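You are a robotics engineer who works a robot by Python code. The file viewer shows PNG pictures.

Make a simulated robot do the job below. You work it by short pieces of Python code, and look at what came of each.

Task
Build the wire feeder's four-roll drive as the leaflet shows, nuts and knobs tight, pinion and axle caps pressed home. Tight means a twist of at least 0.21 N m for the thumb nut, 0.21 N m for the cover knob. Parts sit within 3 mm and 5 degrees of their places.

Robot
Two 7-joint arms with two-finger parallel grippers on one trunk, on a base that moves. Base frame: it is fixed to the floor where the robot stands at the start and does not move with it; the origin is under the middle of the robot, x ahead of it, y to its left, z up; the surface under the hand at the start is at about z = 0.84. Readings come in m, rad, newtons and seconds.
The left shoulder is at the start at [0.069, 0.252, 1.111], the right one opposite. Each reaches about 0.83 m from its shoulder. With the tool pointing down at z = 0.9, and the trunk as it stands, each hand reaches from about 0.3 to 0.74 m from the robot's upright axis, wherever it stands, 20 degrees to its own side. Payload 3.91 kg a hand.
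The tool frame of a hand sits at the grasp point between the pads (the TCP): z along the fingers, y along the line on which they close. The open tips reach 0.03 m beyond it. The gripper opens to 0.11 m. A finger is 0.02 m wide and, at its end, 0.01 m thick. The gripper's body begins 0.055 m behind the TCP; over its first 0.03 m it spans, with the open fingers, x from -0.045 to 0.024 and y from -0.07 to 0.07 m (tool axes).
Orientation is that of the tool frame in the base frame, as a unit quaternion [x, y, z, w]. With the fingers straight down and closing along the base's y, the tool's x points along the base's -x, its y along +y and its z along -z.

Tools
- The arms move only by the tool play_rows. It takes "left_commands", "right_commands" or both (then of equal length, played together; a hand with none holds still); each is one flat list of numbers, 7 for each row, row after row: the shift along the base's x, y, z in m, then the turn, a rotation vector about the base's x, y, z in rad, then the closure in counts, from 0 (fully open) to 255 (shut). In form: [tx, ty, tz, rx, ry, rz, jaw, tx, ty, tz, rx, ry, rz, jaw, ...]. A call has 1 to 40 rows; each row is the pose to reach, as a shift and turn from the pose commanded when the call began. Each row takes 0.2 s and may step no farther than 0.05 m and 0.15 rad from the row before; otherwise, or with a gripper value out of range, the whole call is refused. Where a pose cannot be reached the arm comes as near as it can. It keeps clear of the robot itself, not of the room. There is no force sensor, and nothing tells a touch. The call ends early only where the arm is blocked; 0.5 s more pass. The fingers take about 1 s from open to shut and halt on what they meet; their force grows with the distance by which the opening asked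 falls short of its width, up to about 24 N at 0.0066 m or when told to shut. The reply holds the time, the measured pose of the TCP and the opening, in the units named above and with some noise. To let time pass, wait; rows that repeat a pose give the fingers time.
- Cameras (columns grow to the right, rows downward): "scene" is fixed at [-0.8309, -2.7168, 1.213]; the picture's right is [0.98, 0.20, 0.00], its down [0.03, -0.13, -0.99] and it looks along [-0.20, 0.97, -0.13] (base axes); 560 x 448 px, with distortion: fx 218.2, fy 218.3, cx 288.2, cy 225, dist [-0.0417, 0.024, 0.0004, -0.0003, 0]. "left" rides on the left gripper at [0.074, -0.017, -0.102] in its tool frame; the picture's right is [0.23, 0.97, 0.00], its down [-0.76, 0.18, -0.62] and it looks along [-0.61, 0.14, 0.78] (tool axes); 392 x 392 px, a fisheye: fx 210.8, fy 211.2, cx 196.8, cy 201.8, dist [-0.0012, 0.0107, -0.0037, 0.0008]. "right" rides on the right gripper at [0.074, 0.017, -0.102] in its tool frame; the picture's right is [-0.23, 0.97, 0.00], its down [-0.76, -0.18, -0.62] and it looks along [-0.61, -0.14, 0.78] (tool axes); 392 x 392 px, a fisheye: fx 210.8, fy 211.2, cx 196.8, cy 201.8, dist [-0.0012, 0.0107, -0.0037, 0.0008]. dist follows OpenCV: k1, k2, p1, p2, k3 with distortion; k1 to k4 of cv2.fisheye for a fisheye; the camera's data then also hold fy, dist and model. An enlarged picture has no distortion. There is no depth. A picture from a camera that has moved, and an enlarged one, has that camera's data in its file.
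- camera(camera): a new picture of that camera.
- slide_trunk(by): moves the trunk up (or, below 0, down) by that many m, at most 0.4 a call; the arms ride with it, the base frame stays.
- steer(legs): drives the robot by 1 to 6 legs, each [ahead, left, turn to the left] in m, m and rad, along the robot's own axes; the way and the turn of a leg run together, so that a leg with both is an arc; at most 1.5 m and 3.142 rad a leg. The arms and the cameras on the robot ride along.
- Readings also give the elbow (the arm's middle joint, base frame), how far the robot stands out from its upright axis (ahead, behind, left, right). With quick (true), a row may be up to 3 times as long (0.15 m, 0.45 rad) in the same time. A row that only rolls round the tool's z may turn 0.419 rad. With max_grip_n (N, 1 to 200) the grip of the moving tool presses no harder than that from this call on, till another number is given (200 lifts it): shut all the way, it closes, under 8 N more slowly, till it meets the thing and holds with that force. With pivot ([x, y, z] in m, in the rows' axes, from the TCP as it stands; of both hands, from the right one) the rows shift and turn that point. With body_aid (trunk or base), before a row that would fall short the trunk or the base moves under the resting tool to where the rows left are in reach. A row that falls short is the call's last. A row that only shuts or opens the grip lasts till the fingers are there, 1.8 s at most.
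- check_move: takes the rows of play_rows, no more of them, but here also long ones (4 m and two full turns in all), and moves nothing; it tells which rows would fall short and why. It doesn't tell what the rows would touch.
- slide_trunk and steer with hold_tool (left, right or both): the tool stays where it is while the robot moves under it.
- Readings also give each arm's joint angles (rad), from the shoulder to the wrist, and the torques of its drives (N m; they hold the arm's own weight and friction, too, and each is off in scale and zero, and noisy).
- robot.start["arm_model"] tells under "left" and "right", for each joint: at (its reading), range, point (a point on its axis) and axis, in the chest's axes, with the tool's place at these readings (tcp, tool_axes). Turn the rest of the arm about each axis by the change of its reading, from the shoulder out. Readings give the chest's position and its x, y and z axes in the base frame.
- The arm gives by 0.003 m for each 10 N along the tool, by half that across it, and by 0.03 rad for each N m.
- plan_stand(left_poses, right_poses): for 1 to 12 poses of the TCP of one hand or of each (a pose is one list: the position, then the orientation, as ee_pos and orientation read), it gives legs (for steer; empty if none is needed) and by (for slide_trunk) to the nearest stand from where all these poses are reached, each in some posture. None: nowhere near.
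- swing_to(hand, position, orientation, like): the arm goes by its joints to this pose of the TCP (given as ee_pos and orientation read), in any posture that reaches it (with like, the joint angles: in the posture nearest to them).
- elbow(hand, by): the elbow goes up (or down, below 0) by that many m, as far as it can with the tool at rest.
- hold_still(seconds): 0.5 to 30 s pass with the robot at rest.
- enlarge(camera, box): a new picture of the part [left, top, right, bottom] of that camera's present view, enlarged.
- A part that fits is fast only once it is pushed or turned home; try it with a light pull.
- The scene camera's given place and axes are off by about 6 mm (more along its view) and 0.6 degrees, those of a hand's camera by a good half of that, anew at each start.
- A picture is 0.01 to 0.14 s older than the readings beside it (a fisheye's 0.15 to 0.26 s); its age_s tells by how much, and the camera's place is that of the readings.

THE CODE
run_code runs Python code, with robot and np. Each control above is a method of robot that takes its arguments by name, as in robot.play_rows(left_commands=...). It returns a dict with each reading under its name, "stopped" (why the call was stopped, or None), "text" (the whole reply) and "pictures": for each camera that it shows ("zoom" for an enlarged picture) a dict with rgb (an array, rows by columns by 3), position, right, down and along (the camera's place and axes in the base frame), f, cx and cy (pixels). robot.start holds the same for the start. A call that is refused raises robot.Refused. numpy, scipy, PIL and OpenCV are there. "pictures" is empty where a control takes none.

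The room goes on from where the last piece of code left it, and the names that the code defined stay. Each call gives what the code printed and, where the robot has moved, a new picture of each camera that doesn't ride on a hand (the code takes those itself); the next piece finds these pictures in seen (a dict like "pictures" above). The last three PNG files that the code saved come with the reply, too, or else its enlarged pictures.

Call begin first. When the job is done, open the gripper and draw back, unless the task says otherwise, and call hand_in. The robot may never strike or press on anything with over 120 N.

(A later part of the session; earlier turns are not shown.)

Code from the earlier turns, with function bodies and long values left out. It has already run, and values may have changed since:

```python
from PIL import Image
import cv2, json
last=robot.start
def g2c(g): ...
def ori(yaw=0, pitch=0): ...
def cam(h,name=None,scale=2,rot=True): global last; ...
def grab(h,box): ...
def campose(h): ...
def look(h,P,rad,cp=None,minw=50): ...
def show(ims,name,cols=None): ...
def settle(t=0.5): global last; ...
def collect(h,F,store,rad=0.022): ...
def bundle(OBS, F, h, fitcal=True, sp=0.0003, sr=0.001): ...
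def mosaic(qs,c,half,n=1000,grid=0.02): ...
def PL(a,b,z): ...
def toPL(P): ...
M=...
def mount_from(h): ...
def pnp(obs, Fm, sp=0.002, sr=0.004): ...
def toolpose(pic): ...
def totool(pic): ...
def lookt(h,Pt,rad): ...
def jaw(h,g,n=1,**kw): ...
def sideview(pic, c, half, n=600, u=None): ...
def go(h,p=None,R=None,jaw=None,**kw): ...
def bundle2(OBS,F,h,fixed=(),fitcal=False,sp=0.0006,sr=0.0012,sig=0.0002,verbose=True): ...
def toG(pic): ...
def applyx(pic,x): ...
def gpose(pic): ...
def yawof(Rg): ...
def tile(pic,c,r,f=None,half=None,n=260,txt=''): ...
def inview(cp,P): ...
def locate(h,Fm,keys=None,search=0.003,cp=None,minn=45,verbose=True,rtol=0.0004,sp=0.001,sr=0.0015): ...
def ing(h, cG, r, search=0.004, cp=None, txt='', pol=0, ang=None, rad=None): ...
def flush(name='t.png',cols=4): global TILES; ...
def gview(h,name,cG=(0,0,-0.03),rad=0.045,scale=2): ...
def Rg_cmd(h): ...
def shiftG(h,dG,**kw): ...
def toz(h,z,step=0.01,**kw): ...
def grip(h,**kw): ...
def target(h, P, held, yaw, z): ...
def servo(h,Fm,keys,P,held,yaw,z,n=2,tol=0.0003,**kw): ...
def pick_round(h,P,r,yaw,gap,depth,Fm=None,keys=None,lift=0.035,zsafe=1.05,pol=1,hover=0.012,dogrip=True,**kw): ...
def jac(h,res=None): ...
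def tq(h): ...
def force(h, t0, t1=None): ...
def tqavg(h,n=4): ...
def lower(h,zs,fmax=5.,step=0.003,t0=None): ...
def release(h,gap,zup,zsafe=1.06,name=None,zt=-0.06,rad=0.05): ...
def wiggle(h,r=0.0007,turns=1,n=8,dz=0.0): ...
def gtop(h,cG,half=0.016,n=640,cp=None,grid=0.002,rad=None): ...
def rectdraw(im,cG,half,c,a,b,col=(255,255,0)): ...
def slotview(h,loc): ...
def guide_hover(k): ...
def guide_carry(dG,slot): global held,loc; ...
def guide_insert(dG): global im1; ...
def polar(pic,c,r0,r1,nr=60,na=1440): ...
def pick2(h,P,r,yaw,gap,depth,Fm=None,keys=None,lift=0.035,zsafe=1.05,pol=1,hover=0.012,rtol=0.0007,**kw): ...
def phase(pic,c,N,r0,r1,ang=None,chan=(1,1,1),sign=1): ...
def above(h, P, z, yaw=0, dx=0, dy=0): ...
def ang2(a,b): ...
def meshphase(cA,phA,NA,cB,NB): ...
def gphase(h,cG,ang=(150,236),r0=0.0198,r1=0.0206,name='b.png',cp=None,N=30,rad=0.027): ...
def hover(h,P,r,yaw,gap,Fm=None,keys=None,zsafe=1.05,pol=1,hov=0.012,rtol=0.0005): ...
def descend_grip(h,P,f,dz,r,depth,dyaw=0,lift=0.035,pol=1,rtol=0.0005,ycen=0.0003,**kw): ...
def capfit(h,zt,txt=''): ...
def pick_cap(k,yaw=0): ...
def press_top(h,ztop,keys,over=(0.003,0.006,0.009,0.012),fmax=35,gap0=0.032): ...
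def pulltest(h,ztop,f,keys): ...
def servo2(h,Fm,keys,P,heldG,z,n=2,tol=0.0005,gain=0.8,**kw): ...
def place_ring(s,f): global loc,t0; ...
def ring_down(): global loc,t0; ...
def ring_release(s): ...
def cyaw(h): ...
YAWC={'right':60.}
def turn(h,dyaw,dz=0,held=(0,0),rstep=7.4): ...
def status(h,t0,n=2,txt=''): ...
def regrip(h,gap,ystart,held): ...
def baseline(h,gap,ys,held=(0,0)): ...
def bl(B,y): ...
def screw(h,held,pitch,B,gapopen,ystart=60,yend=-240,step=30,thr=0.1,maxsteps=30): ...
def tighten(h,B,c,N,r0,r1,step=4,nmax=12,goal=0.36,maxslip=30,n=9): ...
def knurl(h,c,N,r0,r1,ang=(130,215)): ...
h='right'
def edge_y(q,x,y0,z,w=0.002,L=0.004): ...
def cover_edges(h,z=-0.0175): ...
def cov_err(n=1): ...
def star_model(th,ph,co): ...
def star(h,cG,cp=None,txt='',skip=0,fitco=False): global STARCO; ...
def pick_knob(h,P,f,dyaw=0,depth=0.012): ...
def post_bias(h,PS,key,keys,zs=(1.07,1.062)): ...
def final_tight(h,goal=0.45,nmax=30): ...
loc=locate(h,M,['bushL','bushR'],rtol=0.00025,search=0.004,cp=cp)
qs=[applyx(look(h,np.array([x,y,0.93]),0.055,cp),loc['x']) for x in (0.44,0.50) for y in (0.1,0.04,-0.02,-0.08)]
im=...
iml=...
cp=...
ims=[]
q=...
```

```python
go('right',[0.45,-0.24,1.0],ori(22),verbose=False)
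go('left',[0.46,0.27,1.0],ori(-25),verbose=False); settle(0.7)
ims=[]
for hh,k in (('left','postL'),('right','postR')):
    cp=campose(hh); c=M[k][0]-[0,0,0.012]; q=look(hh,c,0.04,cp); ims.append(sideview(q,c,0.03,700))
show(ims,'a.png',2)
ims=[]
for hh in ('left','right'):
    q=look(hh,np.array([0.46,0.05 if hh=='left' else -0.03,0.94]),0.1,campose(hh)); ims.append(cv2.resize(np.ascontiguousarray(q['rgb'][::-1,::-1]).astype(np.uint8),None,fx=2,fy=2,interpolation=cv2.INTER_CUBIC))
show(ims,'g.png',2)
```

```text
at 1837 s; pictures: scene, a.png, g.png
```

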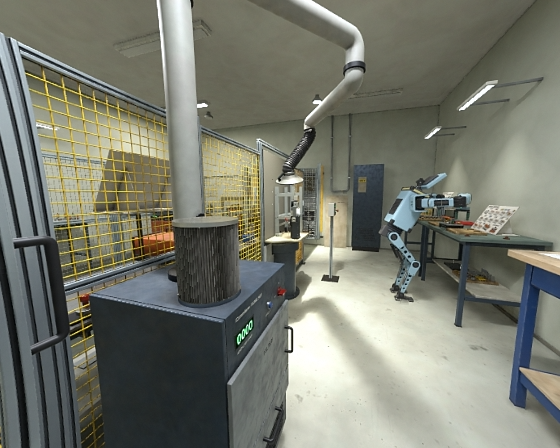

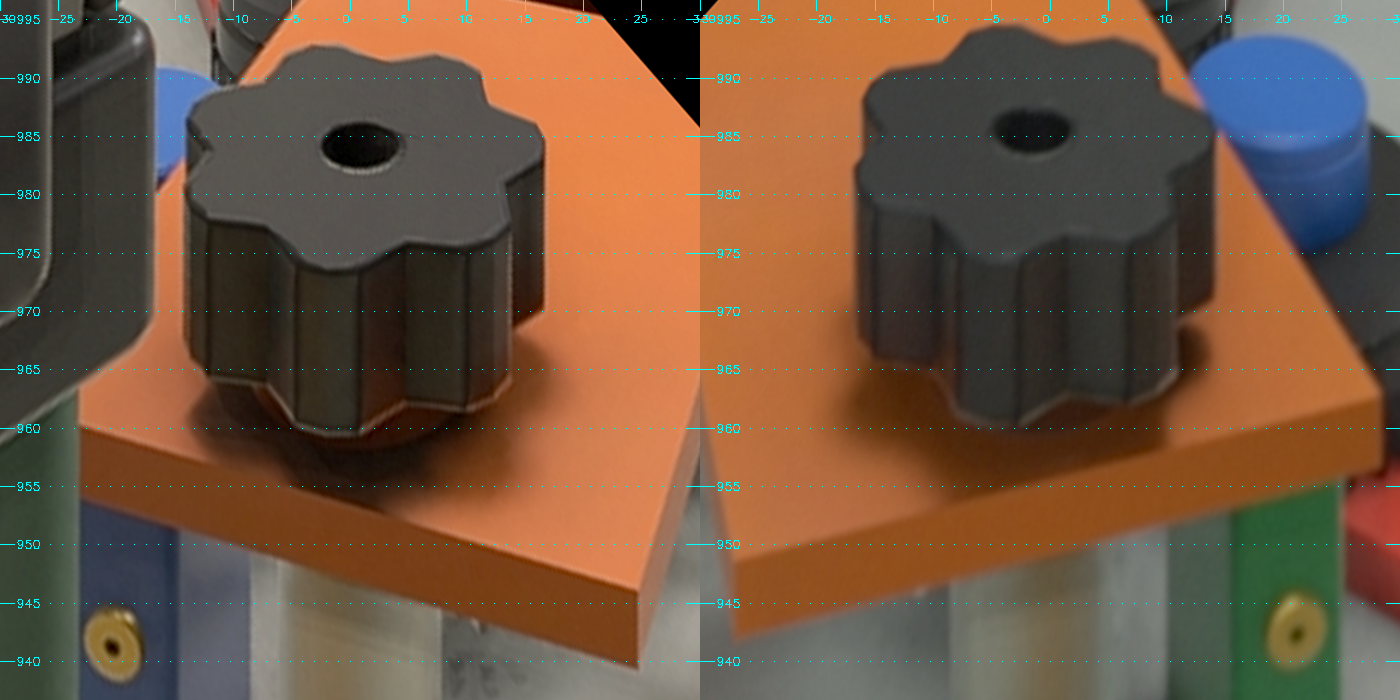

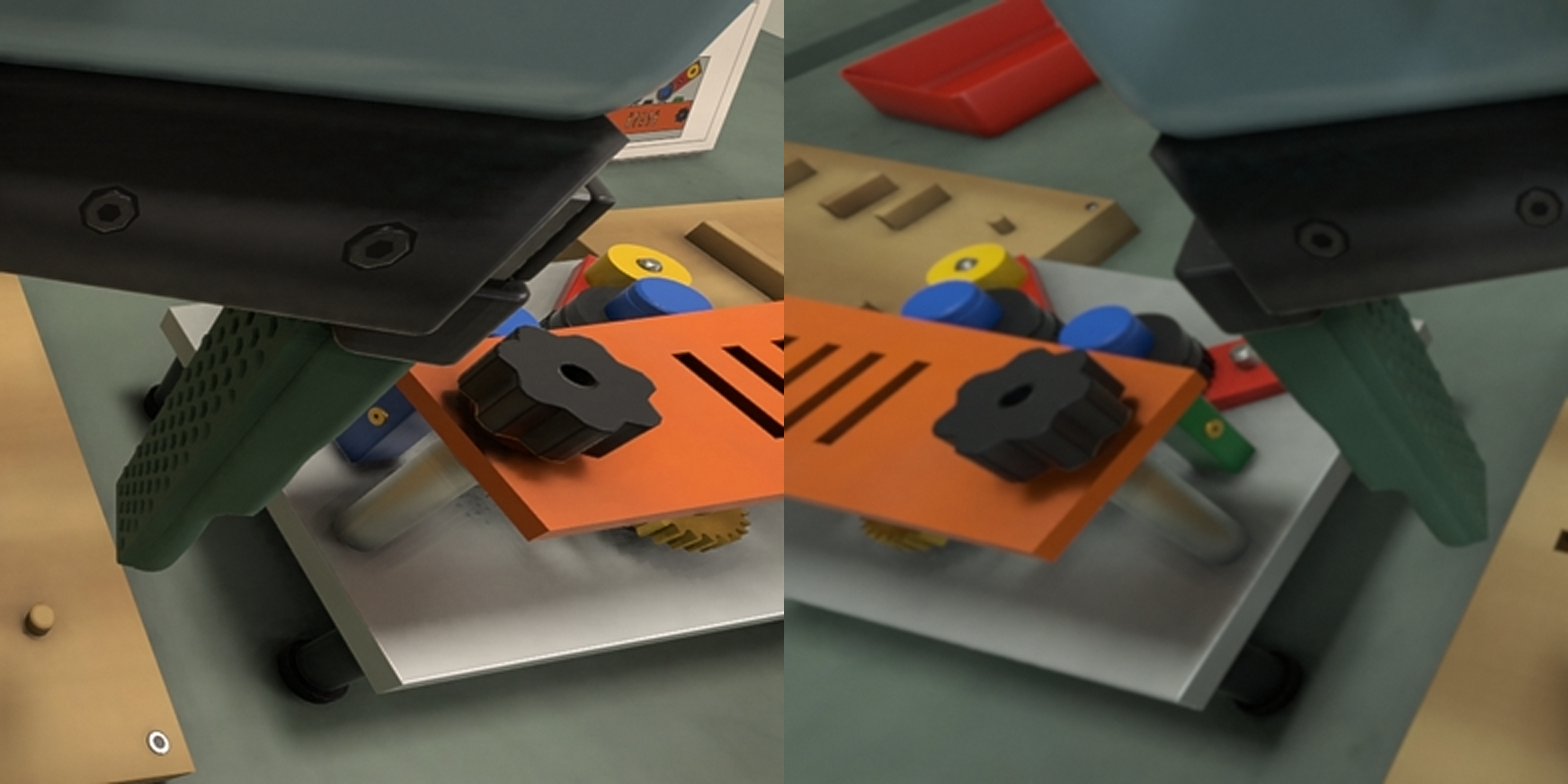

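```python
toz('left',1.10,0.03,verbose=False); go('left',[0.46,0.36,1.12],ori(0),g2c(0.105),verbose=False)
toz('right',1.10,0.03,verbose=False); go('right',[0.46,-0.33,1.12],ori(0),g2c(0.105),verbose=False); settle(2.0)
ims=[cv2.resize(np.ascontiguousarray(cam(hh)['rgb'][::-1,::-1]).astype(np.uint8),None,fx=2,fy=2,interpolation=cv2.INTER_CUBIC) for hh in ('left','right')]
show(ims,'g.png',2)
print({k:last[k] for k in ('left_ee_pos','right_ee_pos','left_finger_gap','right_finger_gap','stopped')})
```

```text
{'left_ee_pos': [0.4576, 0.3613, 1.121], 'right_ee_pos': [0.4615, -0.3315, 1.1159], 'left_finger_gap': 0.1046, 'right_finger_gap': 0.1057, 'stopped': None}
at 1844 s; pictures: scene, g.png
```

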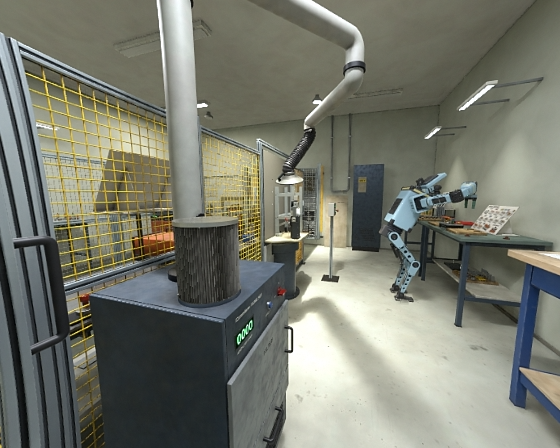

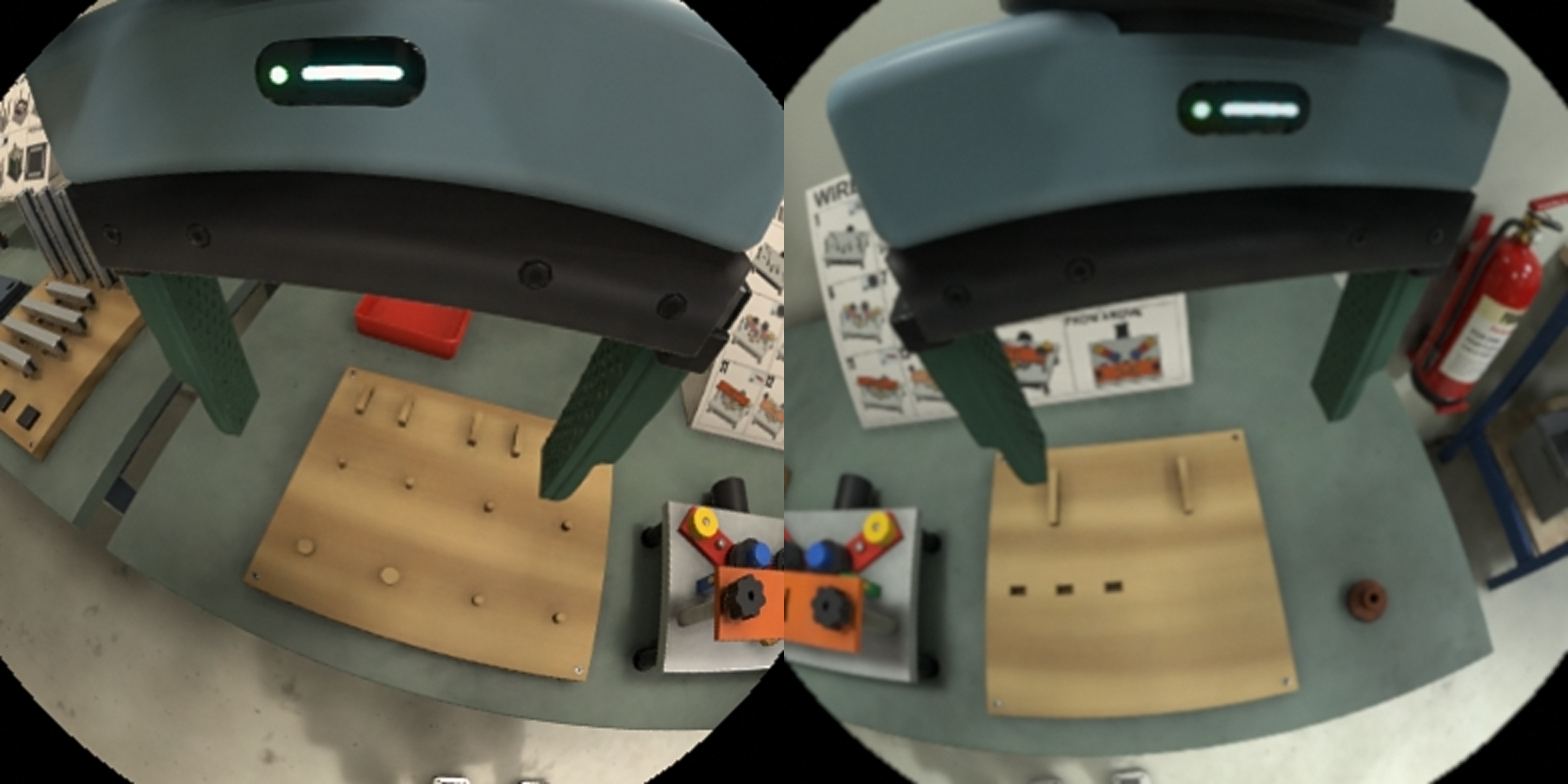

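Request:
hand_in()

```text
Handed in.
```

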